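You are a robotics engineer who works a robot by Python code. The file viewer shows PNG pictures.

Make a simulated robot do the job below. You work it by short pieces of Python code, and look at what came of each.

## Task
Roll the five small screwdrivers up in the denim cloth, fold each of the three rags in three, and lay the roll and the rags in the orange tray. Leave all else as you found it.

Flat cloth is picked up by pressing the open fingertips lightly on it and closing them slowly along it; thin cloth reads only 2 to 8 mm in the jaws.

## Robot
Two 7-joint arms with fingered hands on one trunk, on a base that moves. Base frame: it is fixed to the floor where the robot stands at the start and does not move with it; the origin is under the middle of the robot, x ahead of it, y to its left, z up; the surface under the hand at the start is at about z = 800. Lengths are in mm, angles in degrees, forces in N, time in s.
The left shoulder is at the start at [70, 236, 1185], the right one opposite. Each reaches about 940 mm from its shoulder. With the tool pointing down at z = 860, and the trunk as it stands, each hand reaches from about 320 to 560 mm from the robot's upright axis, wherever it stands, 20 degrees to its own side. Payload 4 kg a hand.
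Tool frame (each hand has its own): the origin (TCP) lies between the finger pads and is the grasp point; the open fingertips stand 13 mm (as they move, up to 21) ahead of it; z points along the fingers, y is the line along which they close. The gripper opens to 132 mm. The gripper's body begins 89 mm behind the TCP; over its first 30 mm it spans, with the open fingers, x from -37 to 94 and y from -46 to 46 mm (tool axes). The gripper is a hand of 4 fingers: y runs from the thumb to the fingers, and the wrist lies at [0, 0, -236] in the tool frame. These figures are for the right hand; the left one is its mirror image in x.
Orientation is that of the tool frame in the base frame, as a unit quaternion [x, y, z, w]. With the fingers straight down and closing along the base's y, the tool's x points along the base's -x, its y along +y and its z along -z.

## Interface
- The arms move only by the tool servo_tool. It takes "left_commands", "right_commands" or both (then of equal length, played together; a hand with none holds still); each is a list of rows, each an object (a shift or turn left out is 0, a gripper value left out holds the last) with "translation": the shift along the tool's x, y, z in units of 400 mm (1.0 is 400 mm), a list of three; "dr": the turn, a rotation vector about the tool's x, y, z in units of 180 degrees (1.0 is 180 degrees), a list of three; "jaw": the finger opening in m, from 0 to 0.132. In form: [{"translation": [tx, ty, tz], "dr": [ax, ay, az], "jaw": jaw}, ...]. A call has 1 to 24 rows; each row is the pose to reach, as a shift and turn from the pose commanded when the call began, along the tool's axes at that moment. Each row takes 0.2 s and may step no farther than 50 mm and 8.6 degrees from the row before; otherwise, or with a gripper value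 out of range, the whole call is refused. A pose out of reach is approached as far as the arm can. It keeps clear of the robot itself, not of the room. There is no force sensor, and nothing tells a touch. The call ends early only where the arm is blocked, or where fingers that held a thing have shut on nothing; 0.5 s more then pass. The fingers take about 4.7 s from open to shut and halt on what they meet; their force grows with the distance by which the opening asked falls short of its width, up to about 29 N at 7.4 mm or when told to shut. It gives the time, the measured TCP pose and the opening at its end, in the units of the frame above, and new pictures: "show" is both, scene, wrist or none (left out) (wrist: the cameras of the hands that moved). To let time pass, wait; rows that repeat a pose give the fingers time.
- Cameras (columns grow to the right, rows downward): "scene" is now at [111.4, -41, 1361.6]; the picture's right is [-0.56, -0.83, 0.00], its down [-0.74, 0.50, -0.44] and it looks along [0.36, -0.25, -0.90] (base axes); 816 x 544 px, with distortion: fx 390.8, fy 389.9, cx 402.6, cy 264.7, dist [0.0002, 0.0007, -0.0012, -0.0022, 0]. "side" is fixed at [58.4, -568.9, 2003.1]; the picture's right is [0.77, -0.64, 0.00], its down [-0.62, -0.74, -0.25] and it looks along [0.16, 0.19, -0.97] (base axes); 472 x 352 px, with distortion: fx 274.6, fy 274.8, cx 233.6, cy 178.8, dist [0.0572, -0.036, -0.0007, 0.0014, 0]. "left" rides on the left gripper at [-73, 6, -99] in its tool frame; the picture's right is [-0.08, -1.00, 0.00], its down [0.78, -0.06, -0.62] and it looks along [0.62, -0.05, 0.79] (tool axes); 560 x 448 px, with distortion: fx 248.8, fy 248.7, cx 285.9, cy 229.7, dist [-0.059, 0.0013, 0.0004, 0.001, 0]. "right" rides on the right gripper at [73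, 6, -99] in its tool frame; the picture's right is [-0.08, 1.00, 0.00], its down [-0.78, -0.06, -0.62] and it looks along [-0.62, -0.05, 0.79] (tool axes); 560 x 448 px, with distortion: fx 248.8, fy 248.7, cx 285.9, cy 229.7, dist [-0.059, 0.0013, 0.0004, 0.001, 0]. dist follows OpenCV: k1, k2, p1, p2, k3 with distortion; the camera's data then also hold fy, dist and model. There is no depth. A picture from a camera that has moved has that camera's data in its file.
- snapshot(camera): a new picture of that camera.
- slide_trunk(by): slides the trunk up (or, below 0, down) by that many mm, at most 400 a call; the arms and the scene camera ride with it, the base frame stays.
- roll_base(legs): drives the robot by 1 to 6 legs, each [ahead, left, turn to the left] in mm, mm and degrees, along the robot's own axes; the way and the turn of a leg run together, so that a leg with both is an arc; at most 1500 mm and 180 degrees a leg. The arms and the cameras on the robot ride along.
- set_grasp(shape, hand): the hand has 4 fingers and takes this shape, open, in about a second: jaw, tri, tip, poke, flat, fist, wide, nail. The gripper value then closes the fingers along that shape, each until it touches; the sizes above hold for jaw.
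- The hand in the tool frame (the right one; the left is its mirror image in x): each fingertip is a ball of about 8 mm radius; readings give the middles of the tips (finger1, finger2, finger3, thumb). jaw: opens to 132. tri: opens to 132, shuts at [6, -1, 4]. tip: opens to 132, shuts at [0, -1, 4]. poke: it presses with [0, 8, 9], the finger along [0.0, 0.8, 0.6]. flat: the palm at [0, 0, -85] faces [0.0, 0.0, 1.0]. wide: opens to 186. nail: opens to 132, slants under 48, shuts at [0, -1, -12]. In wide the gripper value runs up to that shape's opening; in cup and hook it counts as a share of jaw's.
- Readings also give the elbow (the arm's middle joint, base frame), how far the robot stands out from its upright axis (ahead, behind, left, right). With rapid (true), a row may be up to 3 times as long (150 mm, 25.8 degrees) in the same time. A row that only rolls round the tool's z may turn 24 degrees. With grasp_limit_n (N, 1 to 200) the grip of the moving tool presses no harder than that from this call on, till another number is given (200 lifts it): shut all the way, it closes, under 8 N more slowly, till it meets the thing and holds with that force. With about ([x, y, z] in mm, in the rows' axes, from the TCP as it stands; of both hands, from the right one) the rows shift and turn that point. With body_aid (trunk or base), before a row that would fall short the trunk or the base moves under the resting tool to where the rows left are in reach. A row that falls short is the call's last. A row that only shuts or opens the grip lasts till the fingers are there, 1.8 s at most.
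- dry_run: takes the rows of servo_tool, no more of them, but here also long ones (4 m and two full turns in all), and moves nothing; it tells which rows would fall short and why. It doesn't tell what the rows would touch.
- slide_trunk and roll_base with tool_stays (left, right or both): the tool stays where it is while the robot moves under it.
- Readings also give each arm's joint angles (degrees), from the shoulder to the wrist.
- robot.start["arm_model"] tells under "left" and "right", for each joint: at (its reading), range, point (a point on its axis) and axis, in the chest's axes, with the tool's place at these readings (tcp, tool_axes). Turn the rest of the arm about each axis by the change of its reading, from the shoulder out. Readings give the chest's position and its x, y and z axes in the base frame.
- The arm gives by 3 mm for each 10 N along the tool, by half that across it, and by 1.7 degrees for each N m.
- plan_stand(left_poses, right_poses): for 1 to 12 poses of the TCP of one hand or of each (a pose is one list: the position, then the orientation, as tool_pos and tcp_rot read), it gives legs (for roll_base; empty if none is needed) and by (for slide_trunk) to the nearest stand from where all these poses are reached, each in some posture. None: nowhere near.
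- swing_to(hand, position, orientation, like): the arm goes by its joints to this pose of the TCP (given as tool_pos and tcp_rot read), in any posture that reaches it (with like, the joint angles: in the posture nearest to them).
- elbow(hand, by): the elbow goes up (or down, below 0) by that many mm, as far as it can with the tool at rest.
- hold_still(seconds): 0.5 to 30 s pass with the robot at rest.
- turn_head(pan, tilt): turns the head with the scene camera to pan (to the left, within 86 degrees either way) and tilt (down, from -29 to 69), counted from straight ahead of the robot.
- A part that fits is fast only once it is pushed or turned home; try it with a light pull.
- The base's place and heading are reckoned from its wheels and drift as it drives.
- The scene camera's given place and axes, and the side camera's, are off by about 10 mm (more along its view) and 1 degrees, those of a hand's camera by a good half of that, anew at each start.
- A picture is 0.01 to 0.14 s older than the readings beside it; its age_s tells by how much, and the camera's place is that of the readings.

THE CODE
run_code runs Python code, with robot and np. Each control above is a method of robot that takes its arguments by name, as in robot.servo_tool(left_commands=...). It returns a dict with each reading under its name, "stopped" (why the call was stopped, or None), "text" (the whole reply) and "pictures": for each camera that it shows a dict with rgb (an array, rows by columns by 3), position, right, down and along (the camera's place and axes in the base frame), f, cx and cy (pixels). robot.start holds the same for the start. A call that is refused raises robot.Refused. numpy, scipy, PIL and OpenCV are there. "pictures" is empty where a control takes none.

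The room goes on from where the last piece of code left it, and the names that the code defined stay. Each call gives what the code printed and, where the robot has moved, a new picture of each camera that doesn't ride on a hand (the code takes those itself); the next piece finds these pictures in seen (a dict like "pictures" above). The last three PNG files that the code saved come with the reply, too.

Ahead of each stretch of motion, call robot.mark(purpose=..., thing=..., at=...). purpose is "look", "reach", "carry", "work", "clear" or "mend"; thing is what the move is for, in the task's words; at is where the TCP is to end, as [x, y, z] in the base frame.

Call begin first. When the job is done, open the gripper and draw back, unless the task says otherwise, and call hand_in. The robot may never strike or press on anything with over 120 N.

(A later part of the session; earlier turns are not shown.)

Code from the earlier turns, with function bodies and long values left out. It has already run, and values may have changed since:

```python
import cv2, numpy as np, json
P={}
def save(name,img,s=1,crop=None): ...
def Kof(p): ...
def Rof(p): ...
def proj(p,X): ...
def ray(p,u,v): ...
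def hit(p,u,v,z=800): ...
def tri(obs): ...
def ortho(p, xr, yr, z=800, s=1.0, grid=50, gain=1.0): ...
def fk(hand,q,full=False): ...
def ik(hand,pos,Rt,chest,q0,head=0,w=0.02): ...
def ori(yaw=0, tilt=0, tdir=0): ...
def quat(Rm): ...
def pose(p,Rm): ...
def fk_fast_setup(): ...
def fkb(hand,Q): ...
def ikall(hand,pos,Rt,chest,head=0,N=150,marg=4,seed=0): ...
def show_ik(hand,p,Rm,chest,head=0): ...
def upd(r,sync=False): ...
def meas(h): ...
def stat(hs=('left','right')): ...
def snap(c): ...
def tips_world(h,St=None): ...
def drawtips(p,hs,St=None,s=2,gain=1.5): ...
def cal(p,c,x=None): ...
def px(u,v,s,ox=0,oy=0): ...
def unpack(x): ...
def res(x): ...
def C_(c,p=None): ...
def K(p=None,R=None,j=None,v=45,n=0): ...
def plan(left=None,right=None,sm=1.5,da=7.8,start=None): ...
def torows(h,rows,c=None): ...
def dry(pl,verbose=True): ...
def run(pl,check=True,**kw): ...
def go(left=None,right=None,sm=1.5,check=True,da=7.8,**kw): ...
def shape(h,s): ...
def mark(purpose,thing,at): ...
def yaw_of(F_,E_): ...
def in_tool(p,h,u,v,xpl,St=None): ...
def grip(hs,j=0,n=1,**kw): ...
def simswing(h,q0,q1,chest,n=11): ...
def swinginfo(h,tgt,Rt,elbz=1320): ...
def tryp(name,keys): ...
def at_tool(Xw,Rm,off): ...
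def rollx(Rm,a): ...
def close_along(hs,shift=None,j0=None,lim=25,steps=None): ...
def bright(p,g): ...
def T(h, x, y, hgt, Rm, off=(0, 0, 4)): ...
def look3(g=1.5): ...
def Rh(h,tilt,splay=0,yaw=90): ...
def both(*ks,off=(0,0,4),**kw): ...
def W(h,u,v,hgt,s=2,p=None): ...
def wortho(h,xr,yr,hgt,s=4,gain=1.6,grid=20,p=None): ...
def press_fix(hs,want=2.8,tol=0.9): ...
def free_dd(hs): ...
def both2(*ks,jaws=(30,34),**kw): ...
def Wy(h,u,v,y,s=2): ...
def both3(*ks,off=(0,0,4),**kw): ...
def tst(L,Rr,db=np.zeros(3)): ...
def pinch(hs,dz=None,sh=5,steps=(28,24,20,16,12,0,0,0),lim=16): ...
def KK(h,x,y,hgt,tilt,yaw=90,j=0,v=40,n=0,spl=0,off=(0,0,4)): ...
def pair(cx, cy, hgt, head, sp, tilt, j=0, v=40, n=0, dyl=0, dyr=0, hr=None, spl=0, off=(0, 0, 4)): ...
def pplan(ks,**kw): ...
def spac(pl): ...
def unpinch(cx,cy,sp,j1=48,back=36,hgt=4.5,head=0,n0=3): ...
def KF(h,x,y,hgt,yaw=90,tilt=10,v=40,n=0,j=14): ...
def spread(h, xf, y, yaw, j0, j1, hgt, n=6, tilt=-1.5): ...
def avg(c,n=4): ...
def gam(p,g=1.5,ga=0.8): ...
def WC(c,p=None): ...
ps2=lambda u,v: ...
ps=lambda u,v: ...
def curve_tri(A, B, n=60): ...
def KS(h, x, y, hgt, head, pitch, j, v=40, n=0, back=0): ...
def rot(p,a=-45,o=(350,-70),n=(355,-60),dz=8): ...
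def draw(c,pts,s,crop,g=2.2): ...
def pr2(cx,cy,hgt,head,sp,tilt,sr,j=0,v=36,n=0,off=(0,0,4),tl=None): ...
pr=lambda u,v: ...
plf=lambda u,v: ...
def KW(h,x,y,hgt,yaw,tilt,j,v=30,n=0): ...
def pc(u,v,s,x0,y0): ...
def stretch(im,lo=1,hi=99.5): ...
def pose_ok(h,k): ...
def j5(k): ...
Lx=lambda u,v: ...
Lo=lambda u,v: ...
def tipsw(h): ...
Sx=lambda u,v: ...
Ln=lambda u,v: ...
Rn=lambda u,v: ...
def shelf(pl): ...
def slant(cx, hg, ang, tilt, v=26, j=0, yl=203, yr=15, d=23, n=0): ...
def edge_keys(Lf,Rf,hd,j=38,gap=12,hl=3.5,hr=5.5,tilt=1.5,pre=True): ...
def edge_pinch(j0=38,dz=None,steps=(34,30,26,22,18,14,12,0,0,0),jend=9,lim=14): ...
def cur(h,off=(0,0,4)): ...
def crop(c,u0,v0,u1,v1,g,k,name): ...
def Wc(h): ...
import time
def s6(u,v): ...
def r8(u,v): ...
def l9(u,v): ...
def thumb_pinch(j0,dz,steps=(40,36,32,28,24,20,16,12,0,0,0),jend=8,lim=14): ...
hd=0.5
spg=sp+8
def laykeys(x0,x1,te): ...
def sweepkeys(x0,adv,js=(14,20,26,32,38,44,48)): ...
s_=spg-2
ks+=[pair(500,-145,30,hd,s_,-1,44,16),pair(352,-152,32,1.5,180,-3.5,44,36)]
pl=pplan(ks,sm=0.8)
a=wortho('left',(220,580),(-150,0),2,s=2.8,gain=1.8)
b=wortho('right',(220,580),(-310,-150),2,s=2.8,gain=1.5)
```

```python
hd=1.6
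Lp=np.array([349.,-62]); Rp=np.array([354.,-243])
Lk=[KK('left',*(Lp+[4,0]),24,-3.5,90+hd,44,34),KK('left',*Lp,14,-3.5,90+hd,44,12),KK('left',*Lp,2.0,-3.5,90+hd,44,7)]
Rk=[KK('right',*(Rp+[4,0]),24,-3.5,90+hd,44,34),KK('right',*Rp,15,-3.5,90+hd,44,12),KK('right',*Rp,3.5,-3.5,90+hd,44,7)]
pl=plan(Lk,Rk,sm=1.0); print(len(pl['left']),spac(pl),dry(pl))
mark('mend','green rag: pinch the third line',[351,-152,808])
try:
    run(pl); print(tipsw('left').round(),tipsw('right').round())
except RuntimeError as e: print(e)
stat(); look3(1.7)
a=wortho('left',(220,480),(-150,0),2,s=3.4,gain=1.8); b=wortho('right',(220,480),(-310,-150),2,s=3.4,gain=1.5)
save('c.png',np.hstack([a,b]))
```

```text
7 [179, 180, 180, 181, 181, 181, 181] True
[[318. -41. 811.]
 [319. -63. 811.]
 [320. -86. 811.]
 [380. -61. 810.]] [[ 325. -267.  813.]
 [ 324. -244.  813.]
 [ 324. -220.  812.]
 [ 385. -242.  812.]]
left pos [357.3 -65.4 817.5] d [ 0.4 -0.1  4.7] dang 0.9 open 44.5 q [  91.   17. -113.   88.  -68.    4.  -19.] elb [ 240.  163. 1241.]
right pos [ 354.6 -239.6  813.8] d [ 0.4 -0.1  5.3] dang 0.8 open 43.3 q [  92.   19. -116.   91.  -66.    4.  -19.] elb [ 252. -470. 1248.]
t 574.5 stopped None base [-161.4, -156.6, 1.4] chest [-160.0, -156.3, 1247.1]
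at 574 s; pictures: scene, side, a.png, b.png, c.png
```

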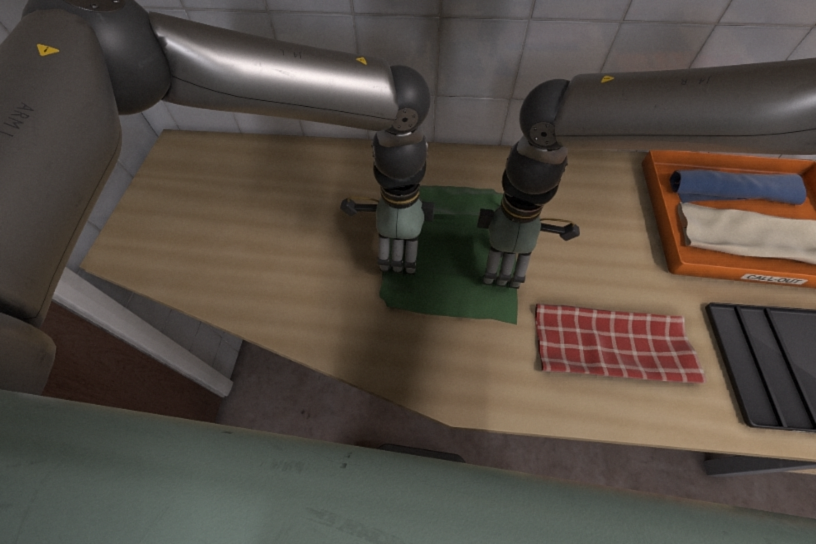

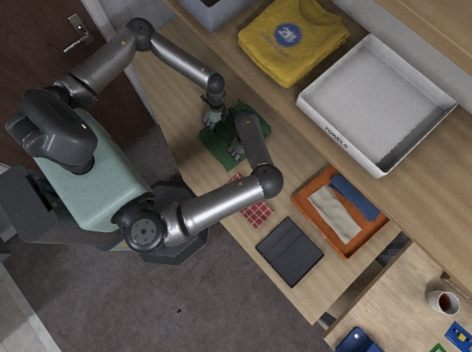

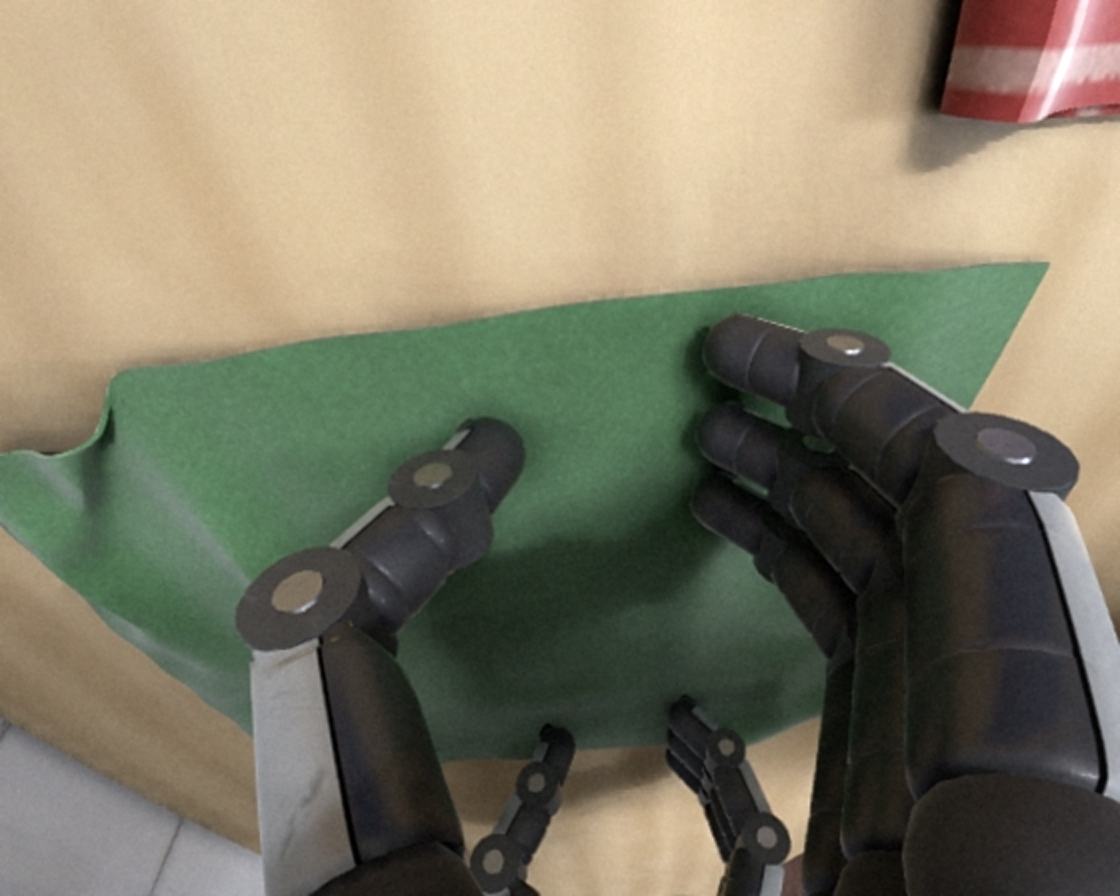

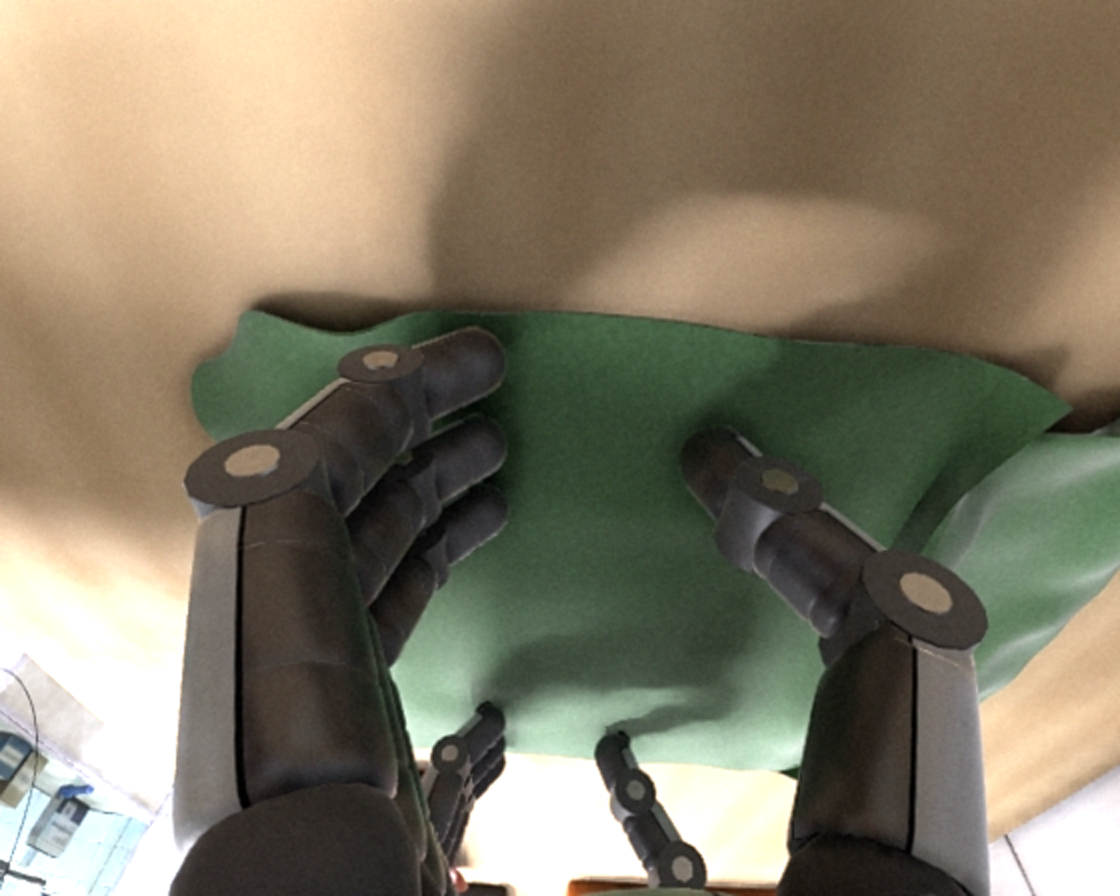

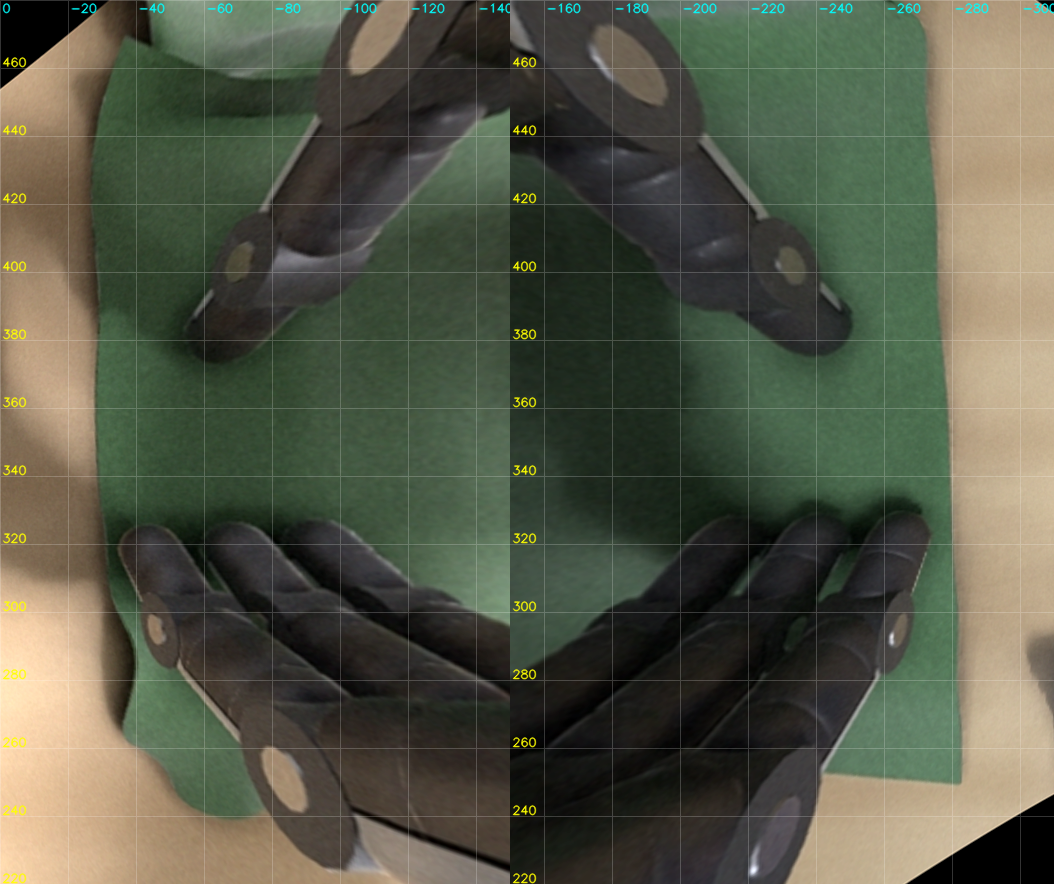

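```python
mark('mend','green rag: pinch the third line',[351,-152,808])
try:
    pinch(['left','right'],dz={'left':1.5,'right':2.4},sh=0,steps=(40,36,32,28,24,20,16,12,0,0,0),lim=14)
except RuntimeError as e: print(e)
stat(); look3(1.7)
a=wortho('left',(220,480),(-150,0),2,s=3.4,gain=1.8); b=wortho('right',(220,480),(-310,-150),2,s=3.4,gain=1.5)
save('c.png',np.hstack([a,b]))
```

```text
STOPPED time_s: 579.4
left_tool_pos: [357.4, -65.9, 817.9]
left_tcp_rot: [0.718, -0.696, -0.019, 0.023]
left_opening: 0.0
left_shape: jaw
left_fingertips: [[-22.6, -5.0, 1.9], [-0.4, 10.2, 6.3], [22.9, -5.9, 1.0], [-0.2, -1.7, 3.3]]
left_joint angles: [91.2, 17.0, -113.2, 87.4, -68.0, 5.3, -18.9]
left_elbow: [240.2, 163.1, 1241.9]
right_tool_pos: [353.8, -239.4, 813.0]
right_tcp_rot: [0.717, -0.696, -0.022, 0.021]
right_opening: 4.9
right_shape: jaw
right_fingertips: [[22.9, 4.8, 3.3], [0.3, 11.8, 5.0], [-22.9, 4.5, 3.1], [-0.4, -4.8, 0.7]]
right_joint angles: [92.4, 19.1, -116.0, 90.5, -65.8, 5.2, -19.0]
right_elbow: [252.0, -469.1, 1248.2]
left joints allow a turn about the tool's z of: [170.0, -190.0]
right joints allow a turn about the tool's z of: [200.0, -170.0]
trunk travel left (down, up): [-726.0, 214.0]
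robot x, y, heading: [-161.4, -156.6, 1.4]
stands out: [590.0, 290.0, 390.0, 400.0]
chest position: [-157.9, -156.5, 1246.6]
chest axes: [[0.9997, 0.0244, -0.0043], [-0.0244, 0.9997, 0.0], [0.0043, 0.0001, 1.0]]
head pan, tilt: [8.0, 57.9]
stopped in row 11 (left hand): the held thing left the tool; the commanded pose is now the measured one
stopped
left pos [357.4 -65.9 817.9] d [0. 0. 0.] dang 0.0 open 0.0 q [  91.   17. -113.   87.  -68.    5.  -19.] elb [ 240.  163. 1242.]
right pos [ 353.8 -239.4  813. ] d [0. 0. 0.] dang 0.0 open 4.9 q [  92.   19. -116.   90.  -66.    5.  -19.] elb [ 252. -469. 1248.]
t 579.4 stopped stopped in row 11 (left hand): the held thing left the tool; the commanded pose is now the measured one base [-161.4, -156.6, 1.4] chest [-157.9, -156.5, 1246.6]
at 582 s; pictures: scene, side, a.png, b.png, c.png
```

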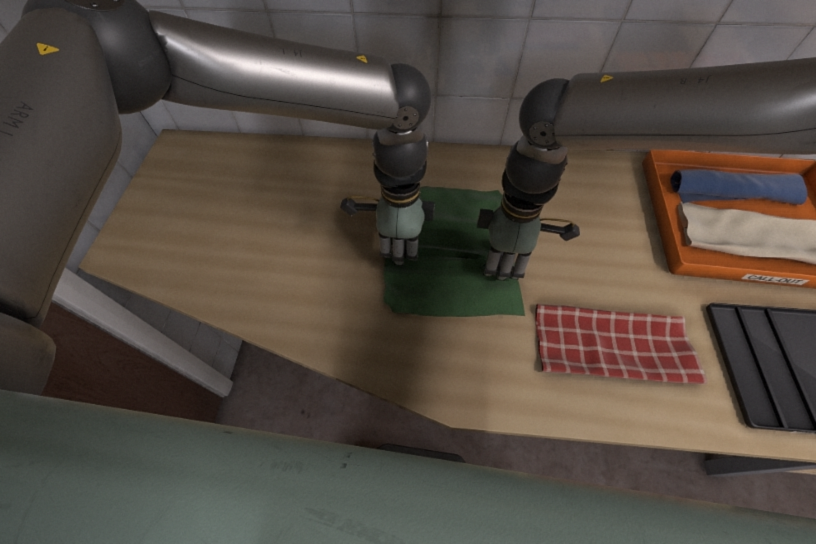

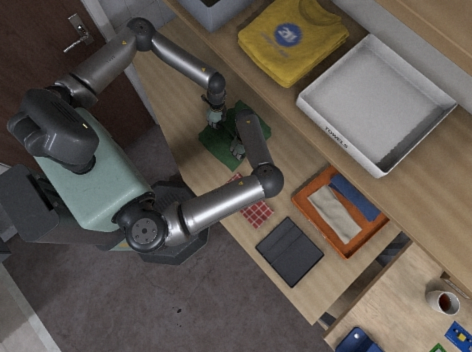

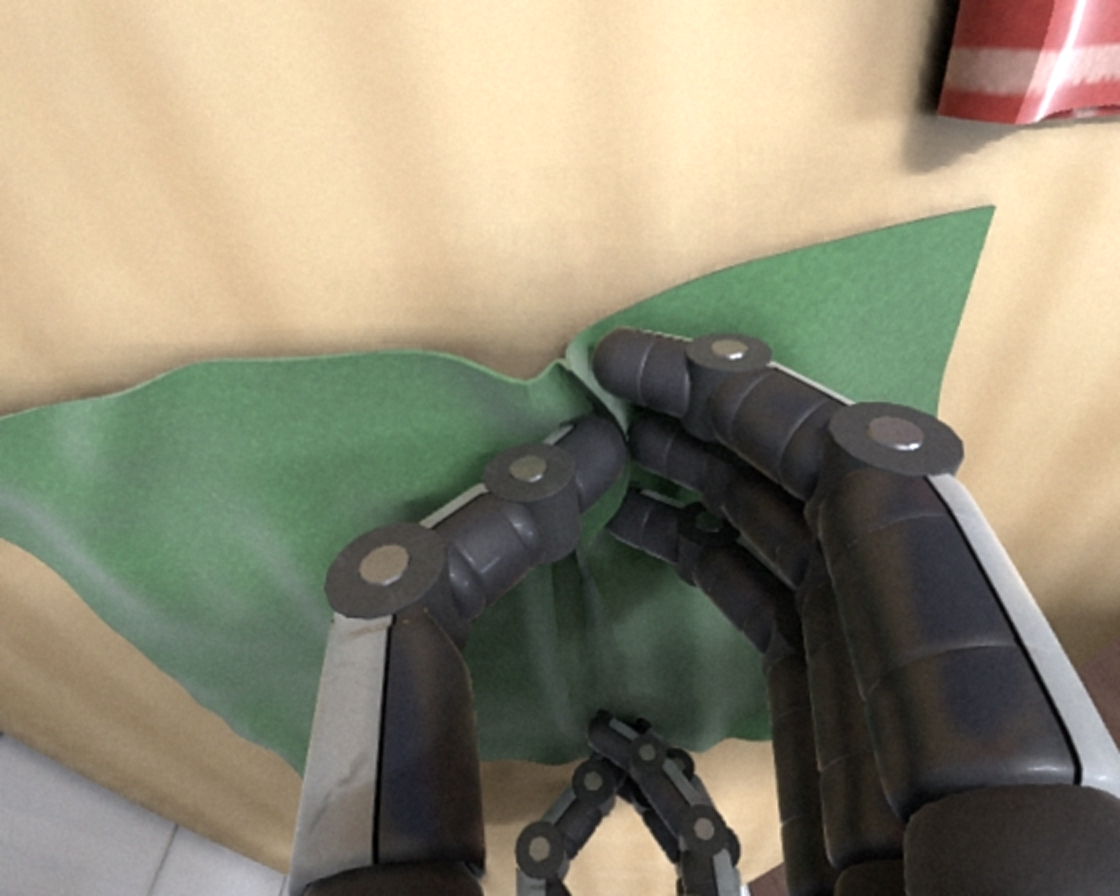

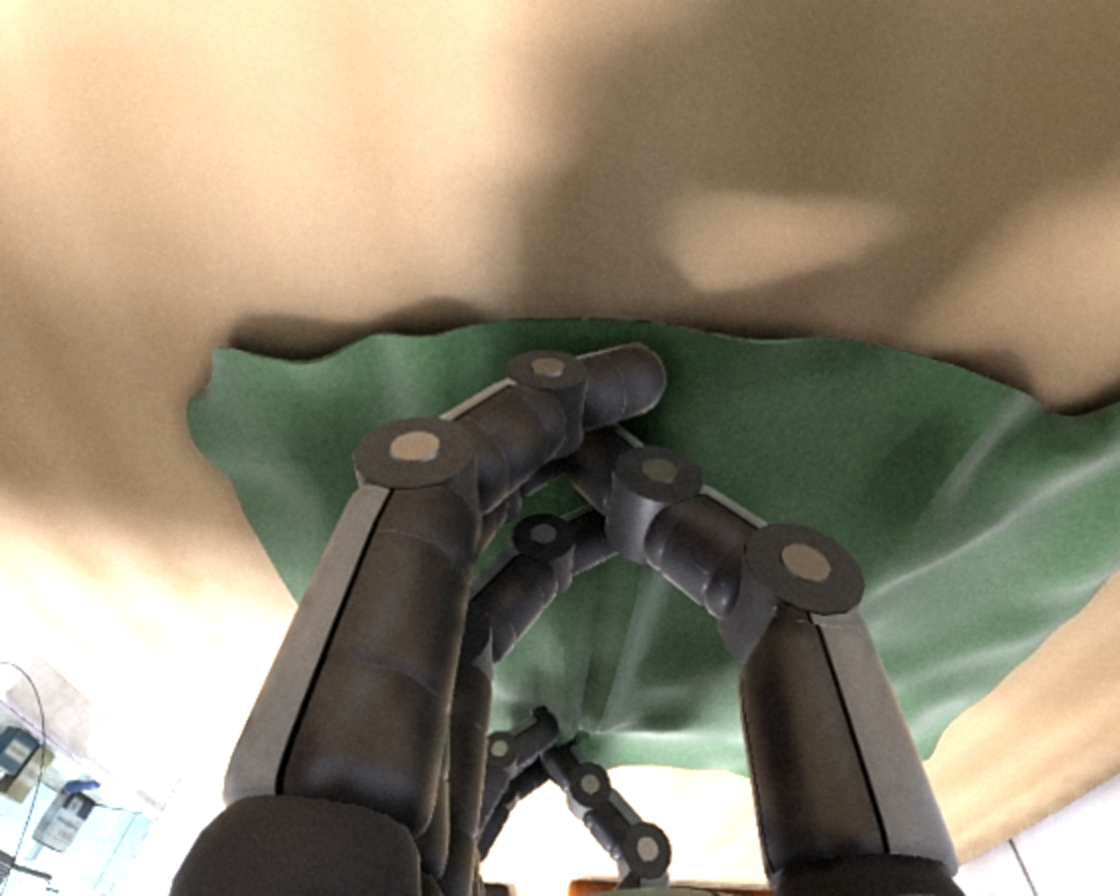

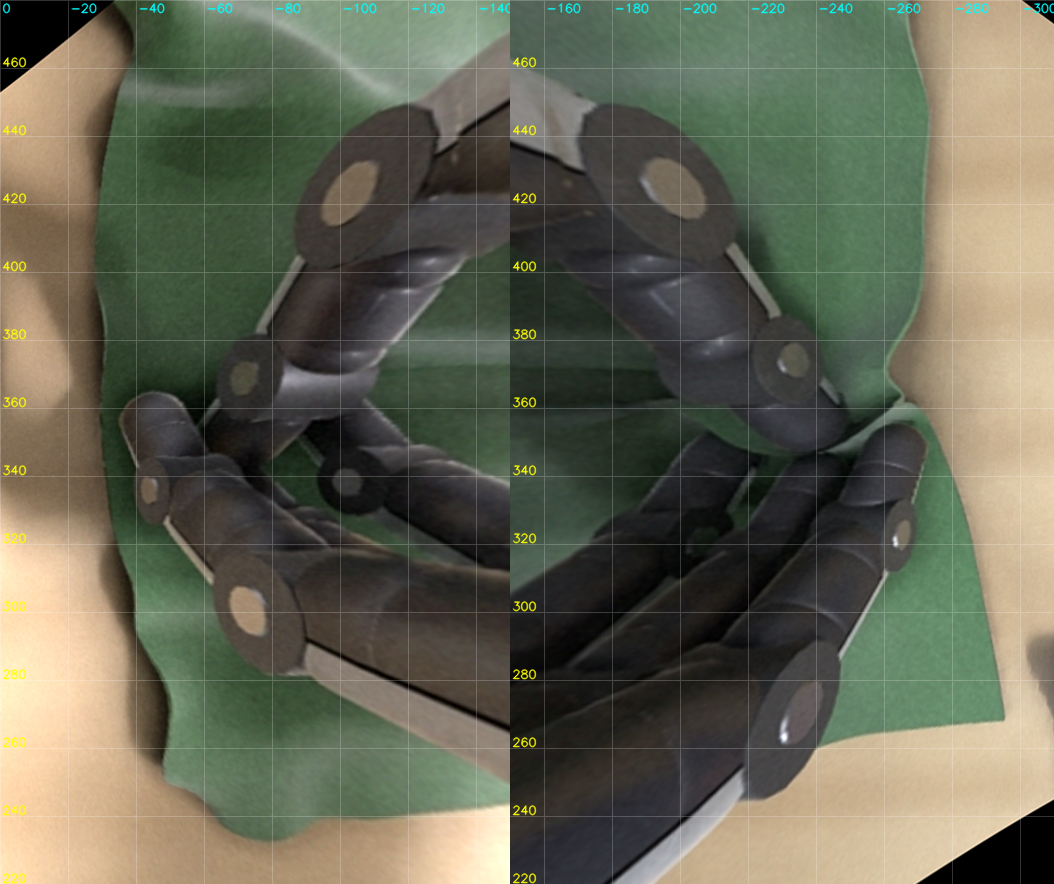

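```python
avg('right',4); avg('left',3)
crop('right',255,150,350,290,1.7,8,'a.png'); crop('left',240,330,330,400,1.5,10,'b.png')
```

```text
at 587 s; pictures: a.png, b.png
```

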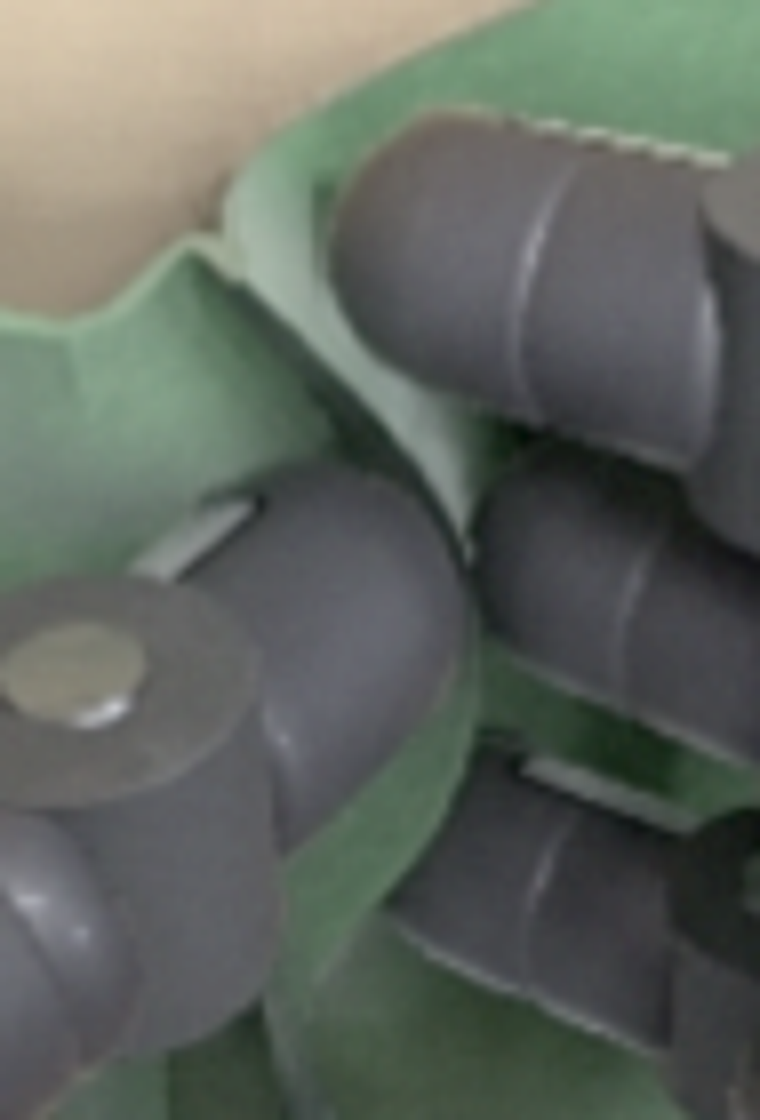

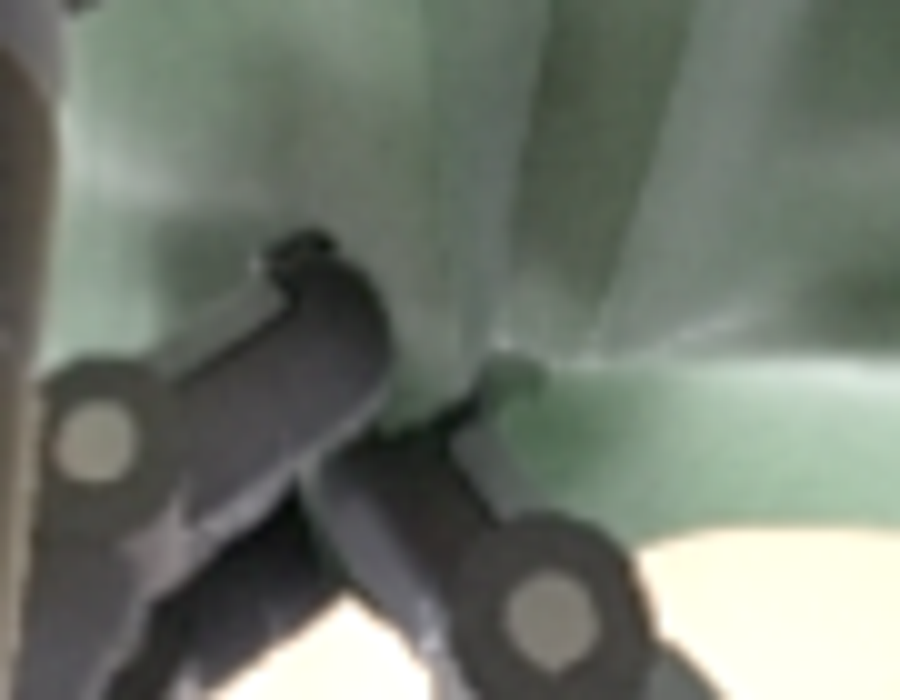

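```python
Lk=[KK('left',347,-62,12,-3.5,90+hd,44,10,7),KK('left',344,-62,14,-3.5,90+hd,44,10,1.5)]
Rk=[KK('right',354,-243,6,-3.5,90+hd,44,10,7),KK('right',354,-243,16,-3.5,90+hd,44,10,1.5)]
pl=plan(Lk,Rk,sm=0.6); print(len(pl['left']))
mark('mend','green rag: open to pinch the third line again',[349,-152,819])
try: run(pl)
except RuntimeError as e: print(e)
stat(); look3(1.7)
a=wortho('left',(220,480),(-150,0),2,s=3.4,gain=1.8); b=wortho('right',(220,480),(-310,-150),2,s=3.4,gain=1.5)
save('c.png',np.hstack([a,b])); print(tipsw('left').round(1),tipsw('right').round(1))
```

```text
10
left pos [354.2 -65.5 823.5] d [ 2.3 -0.2 -1.3] dang 0.4 open 44.1 q [  92.   18. -113.   89.  -68.    5.  -18.] elb [ 239.  166. 1245.]
right pos [ 356.  -238.   819.9] d [ 1.8  1.5 -1.1] dang 0.2 open 42.2 q [  93.   19. -116.   90.  -66.    6.  -19.] elb [ 252. -468. 1251.]
t 592.3 stopped None base [-161.4, -156.6, 1.4] chest [-157.8, -156.6, 1246.7]
[[315.6 -39.9 818. ]
 [315.9 -63.1 817.6]
 [317.1 -86.7 817.3]
 [377.9 -61.8 816.4]] [[ 326.2 -265.1  820.3]
 [ 325.7 -242.5  819.4]
 [ 324.5 -219.8  819.5]
 [ 387.5 -239.9  817.4]]
at 592 s; pictures: scene, side, a.png, b.png, c.png
```

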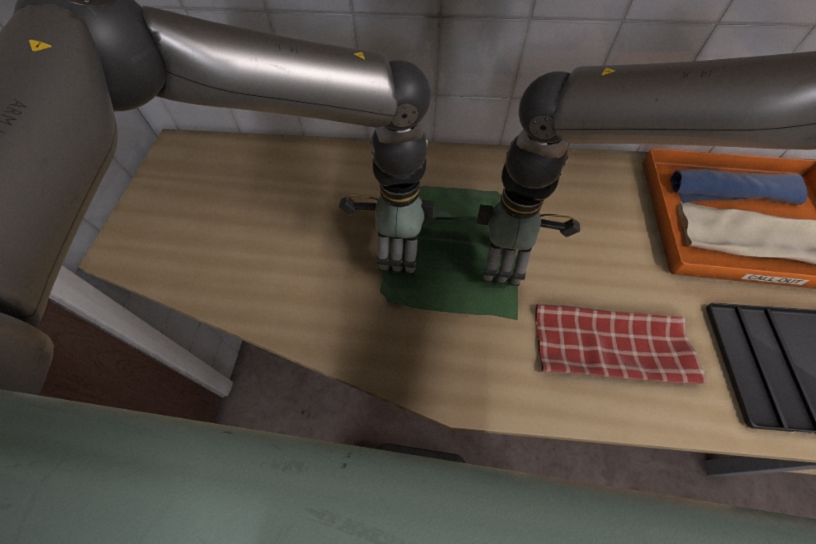

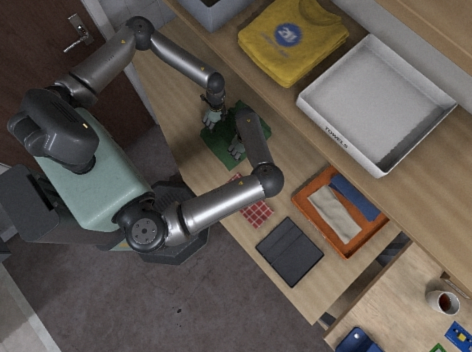

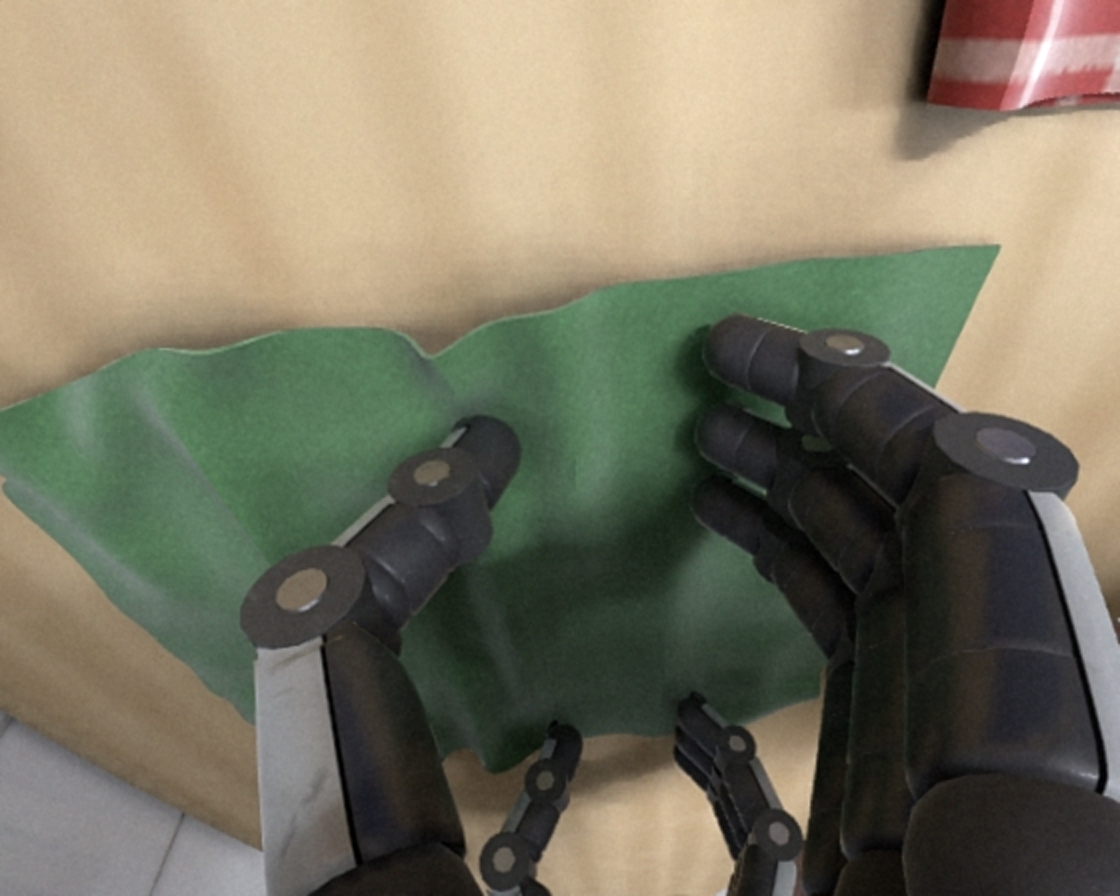

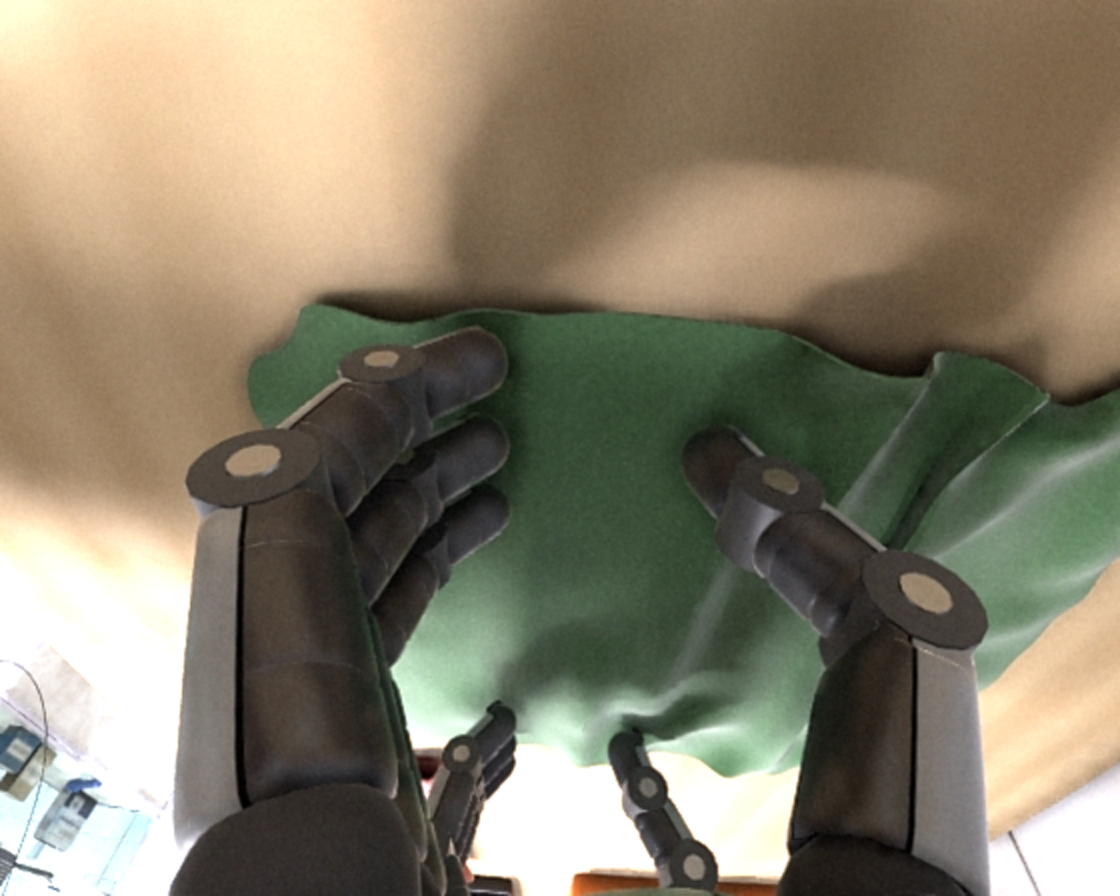

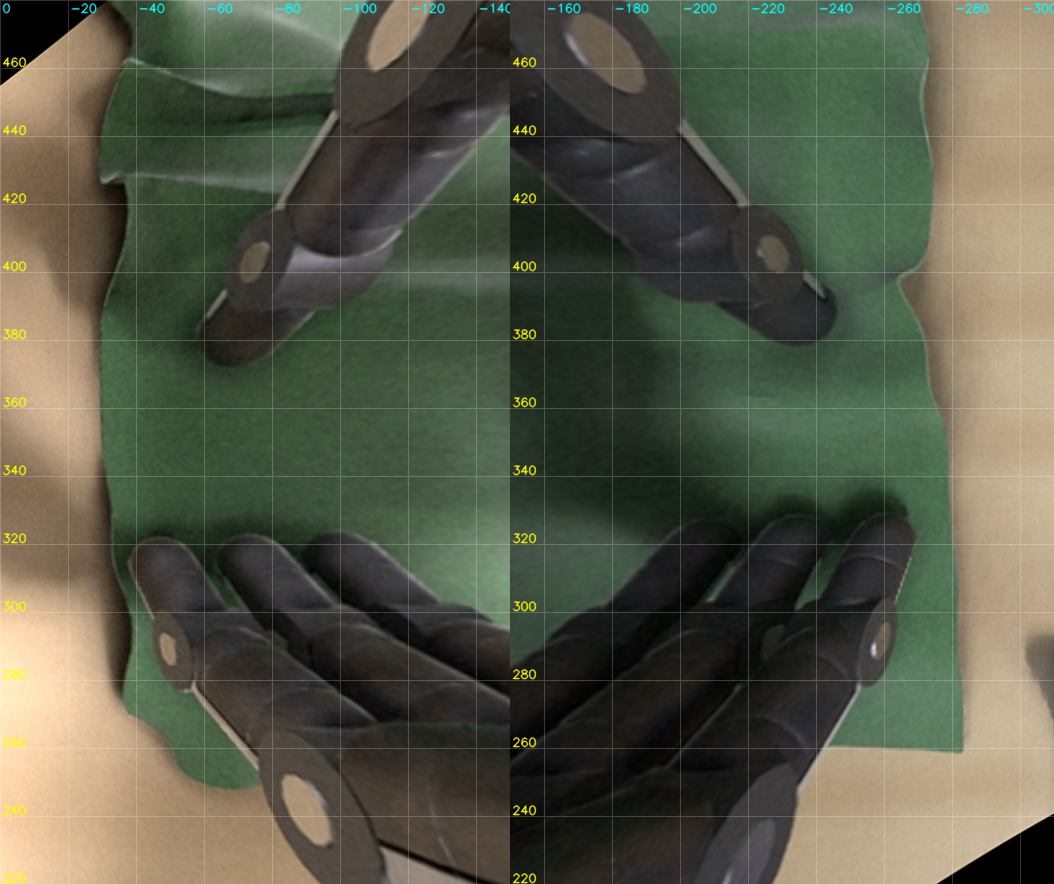

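```python
hd=3
Lp=np.array([351.,-63]); Rp=np.array([360.,-241])
Lk=[KK('left',*Lp,11,-3.5,90+hd,44,10),KK('left',*Lp,2.8,-3.5,90+hd,44,7)]
Rk=[KK('right',*Rp,13,-3.5,90+hd,44,10),KK('right',*Rp,4.2,-3.5,90+hd,44,7)]
pl=plan(Lk,Rk,sm=1.0); print(len(pl['left']),spac(pl),dry(pl))
mark('mend','green rag: pinch the third line',[356,-152,808])
try:
    run(pl); stat()
    pinch(['left','right'],dz={'left':0.7,'right':1.4},sh=0,steps=(40,36,32,28,24,20,16,12,0,0,0),lim=14)
except RuntimeError as e: print(e)
stat(); look3(1.7)
a=wortho('left',(220,480),(-150,0),2,s=3.4,gain=1.8); b=wortho('right',(220,480),(-310,-150),2,s=3.4,gain=1.5)
save('c.png',np.hstack([a,b]))
```

```text
3 [179, 178, 178] True
left pos [361.9 -66.5 816.9] d [ 3.  -0.2  3.3] dang 0.7 open 43.7 q [  91.   17. -113.   86.  -68.    5.  -19.] elb [ 240.  160. 1240.]
right pos [ 362.8 -236.2  813.2] d [2.6 1.3 4. ] dang 0.7 open 43.3 q [  92.   18. -116.   88.  -66.    5.  -21.] elb [ 254. -462. 1247.]
t 593.3 stopped None base [-161.4, -156.6, 1.4] chest [-160.3, -156.5, 1247.1]
left pos [360.9 -67.3 814.5] d [ 2.  -1.   0.2] dang 0.3 open 9.5 q [  91.   16. -113.   86.  -68.    5.  -19.] elb [ 241.  160. 1238.]
right pos [ 362.  -236.2  811.7] d [1.8 1.3 1.1] dang 0.2 open 8.0 q [  92.   18. -116.   88.  -66.    6.  -22.] elb [ 254. -461. 1246.]
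t 596.5 stopped None base [-161.4, -156.6, 1.4] chest [-158.7, -156.5, 1246.8]
at 596 s; pictures: scene, side, a.png, b.png, c.png
```

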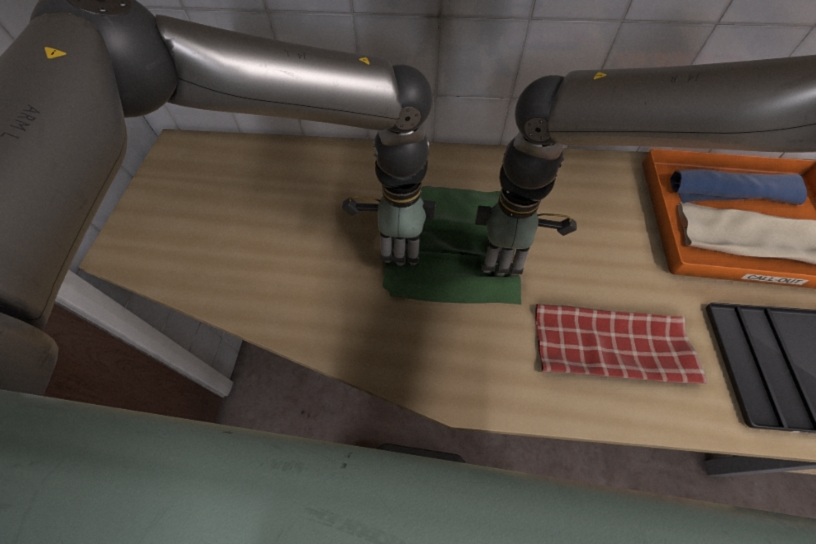

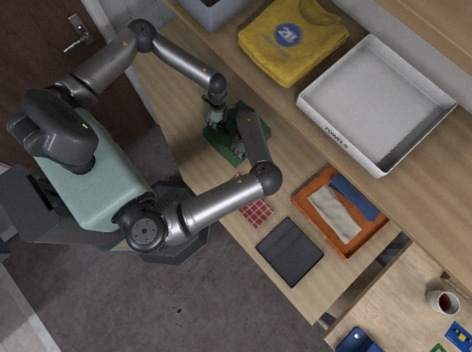

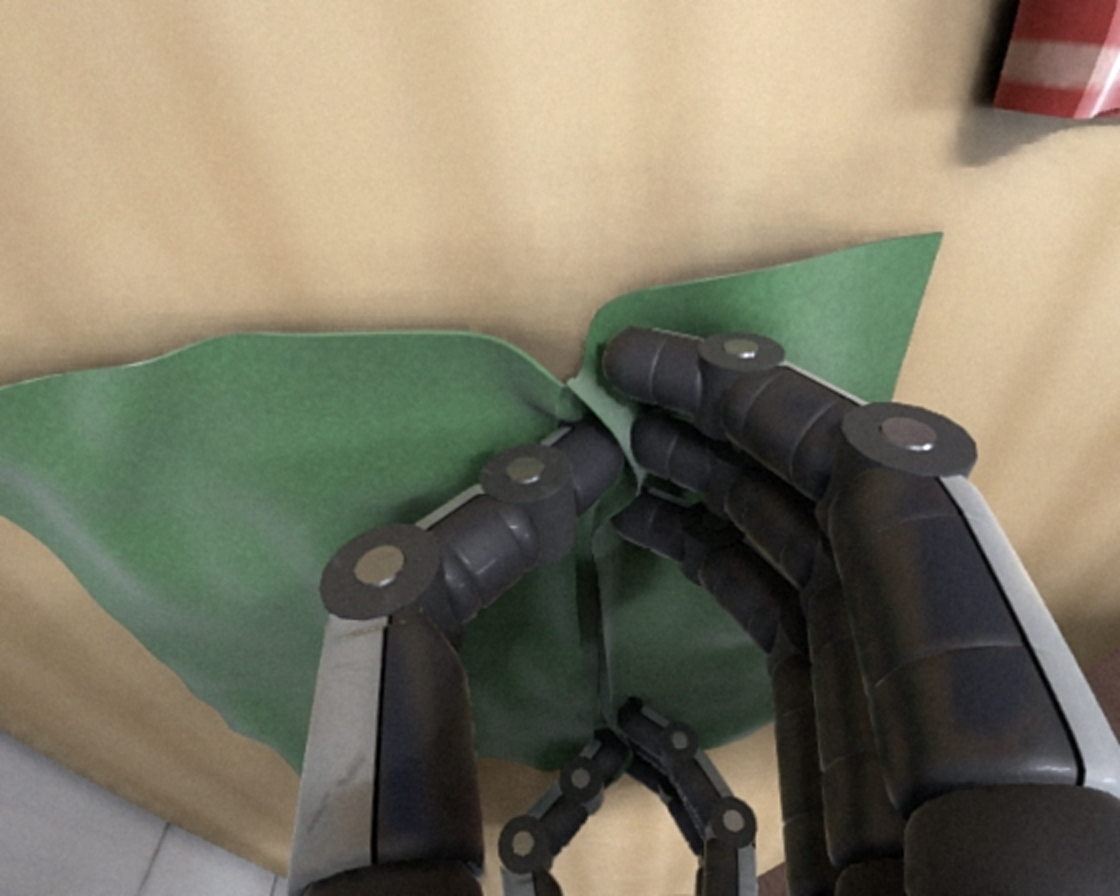

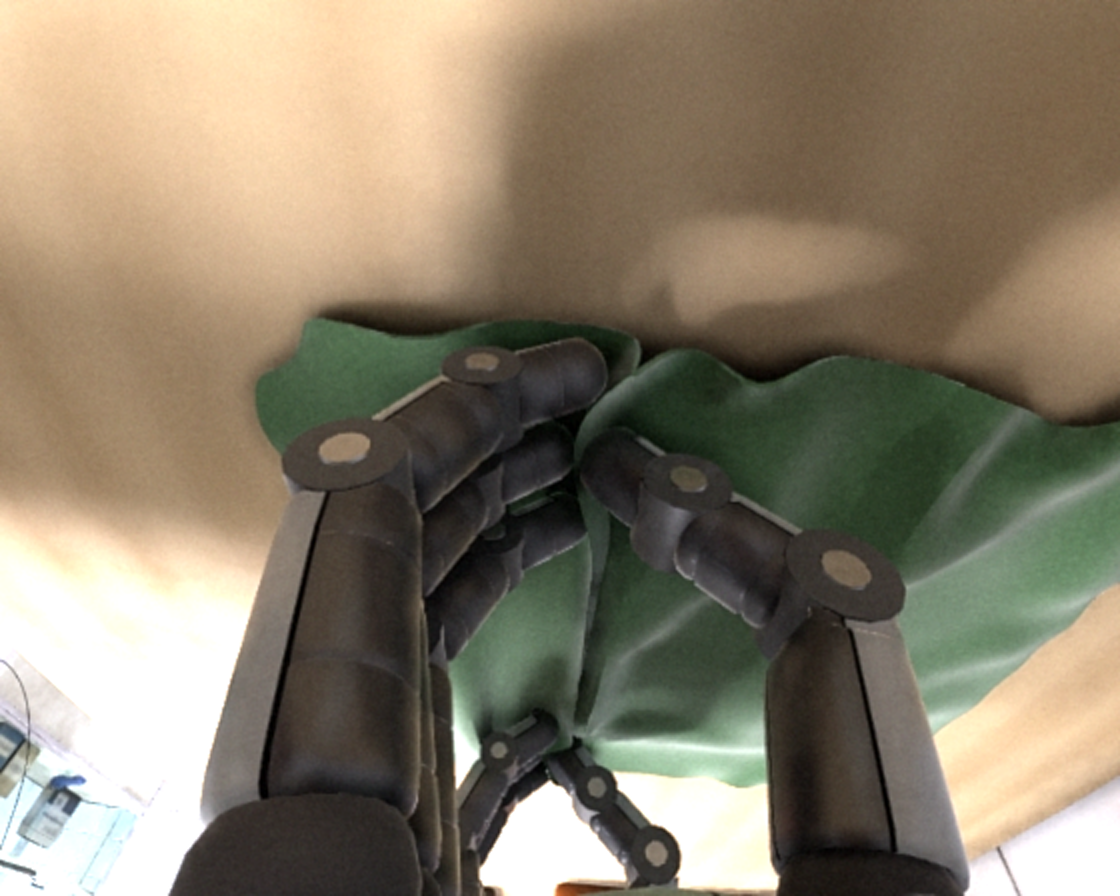

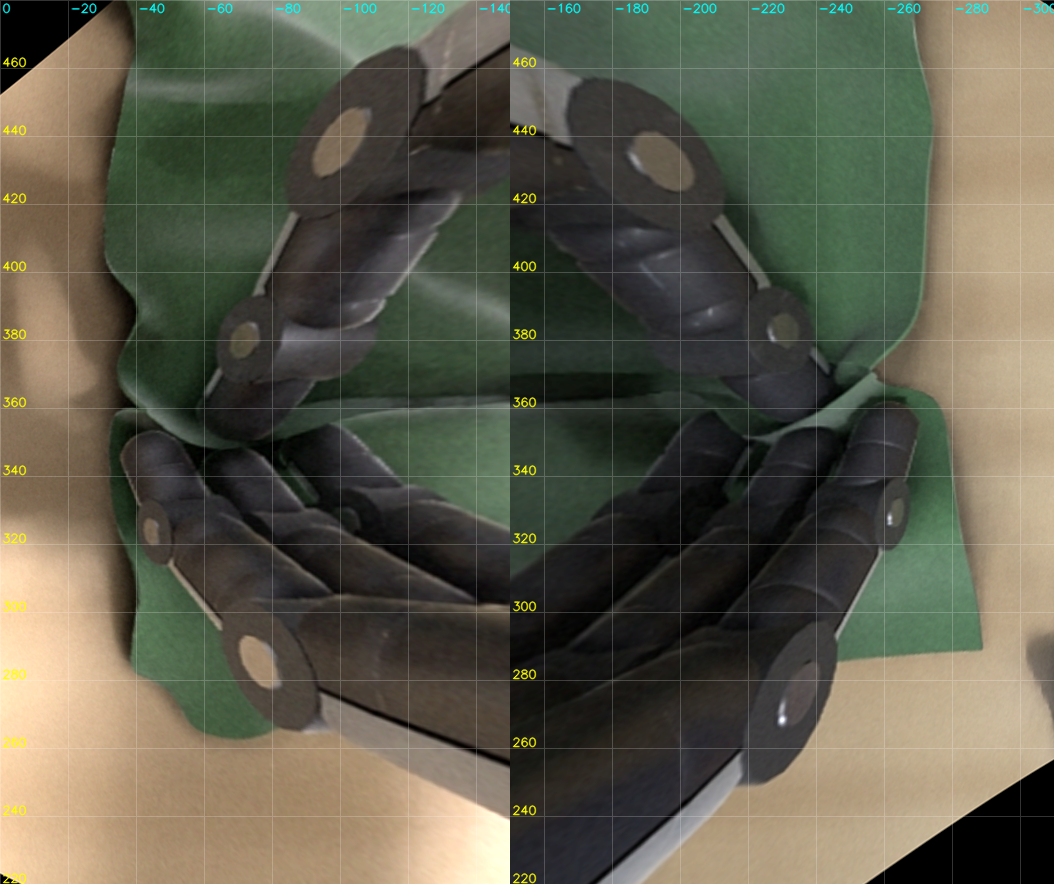

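```python
sp0=np.linalg.norm(Lp-Rp)
ks=[pair(355,-152,30,3,sp0+0.5,0,0,14),pair(345,-154,118,2.5,sp0+2,14,0,26),pair(320,-160,205,2,sp0+4,24,0,28),pair(298,-170,262,1.4,sp0+5,30,0,22)]
pl=pplan(ks,sm=1.5); print(len(pl['left']),shelf(pl),dry(pl), j5(ks[-1][0]))
mark('carry','green rag',[298,-170,1066])
try: run(pl)
except RuntimeError as e: print(e)
stat(); time.sleep(1.5); look3(1.6)
save('c.png',bright(P['scene'],2.2),4,crop=(330,110,600,310))
```

```text
13 {'left': 71, 'right': 76} True [ 144.  -86. 1345.]
left pos [ 303.3  -82.3 1071.3] d [ 1.9 -0.5 -1. ] dang 0.2 open 0.4 q [ 132.   18. -110.  133.  -71.   -2.   23.] elb [ 158.  168. 1467.]
right pos [ 299.9 -256.5 1065.6] d [ 1.7  1.6 -0.9] dang 0.4 open 1.9 q [ 132.   27. -112.  139.  -71.   -5.   20.] elb [ 163. -514. 1457.]
t 599.7 stopped None base [-161.4, -156.6, 1.4] chest [-159.0, -156.4, 1247.5]
at 602 s; pictures: scene, side, a.png, b.png, c.png
```

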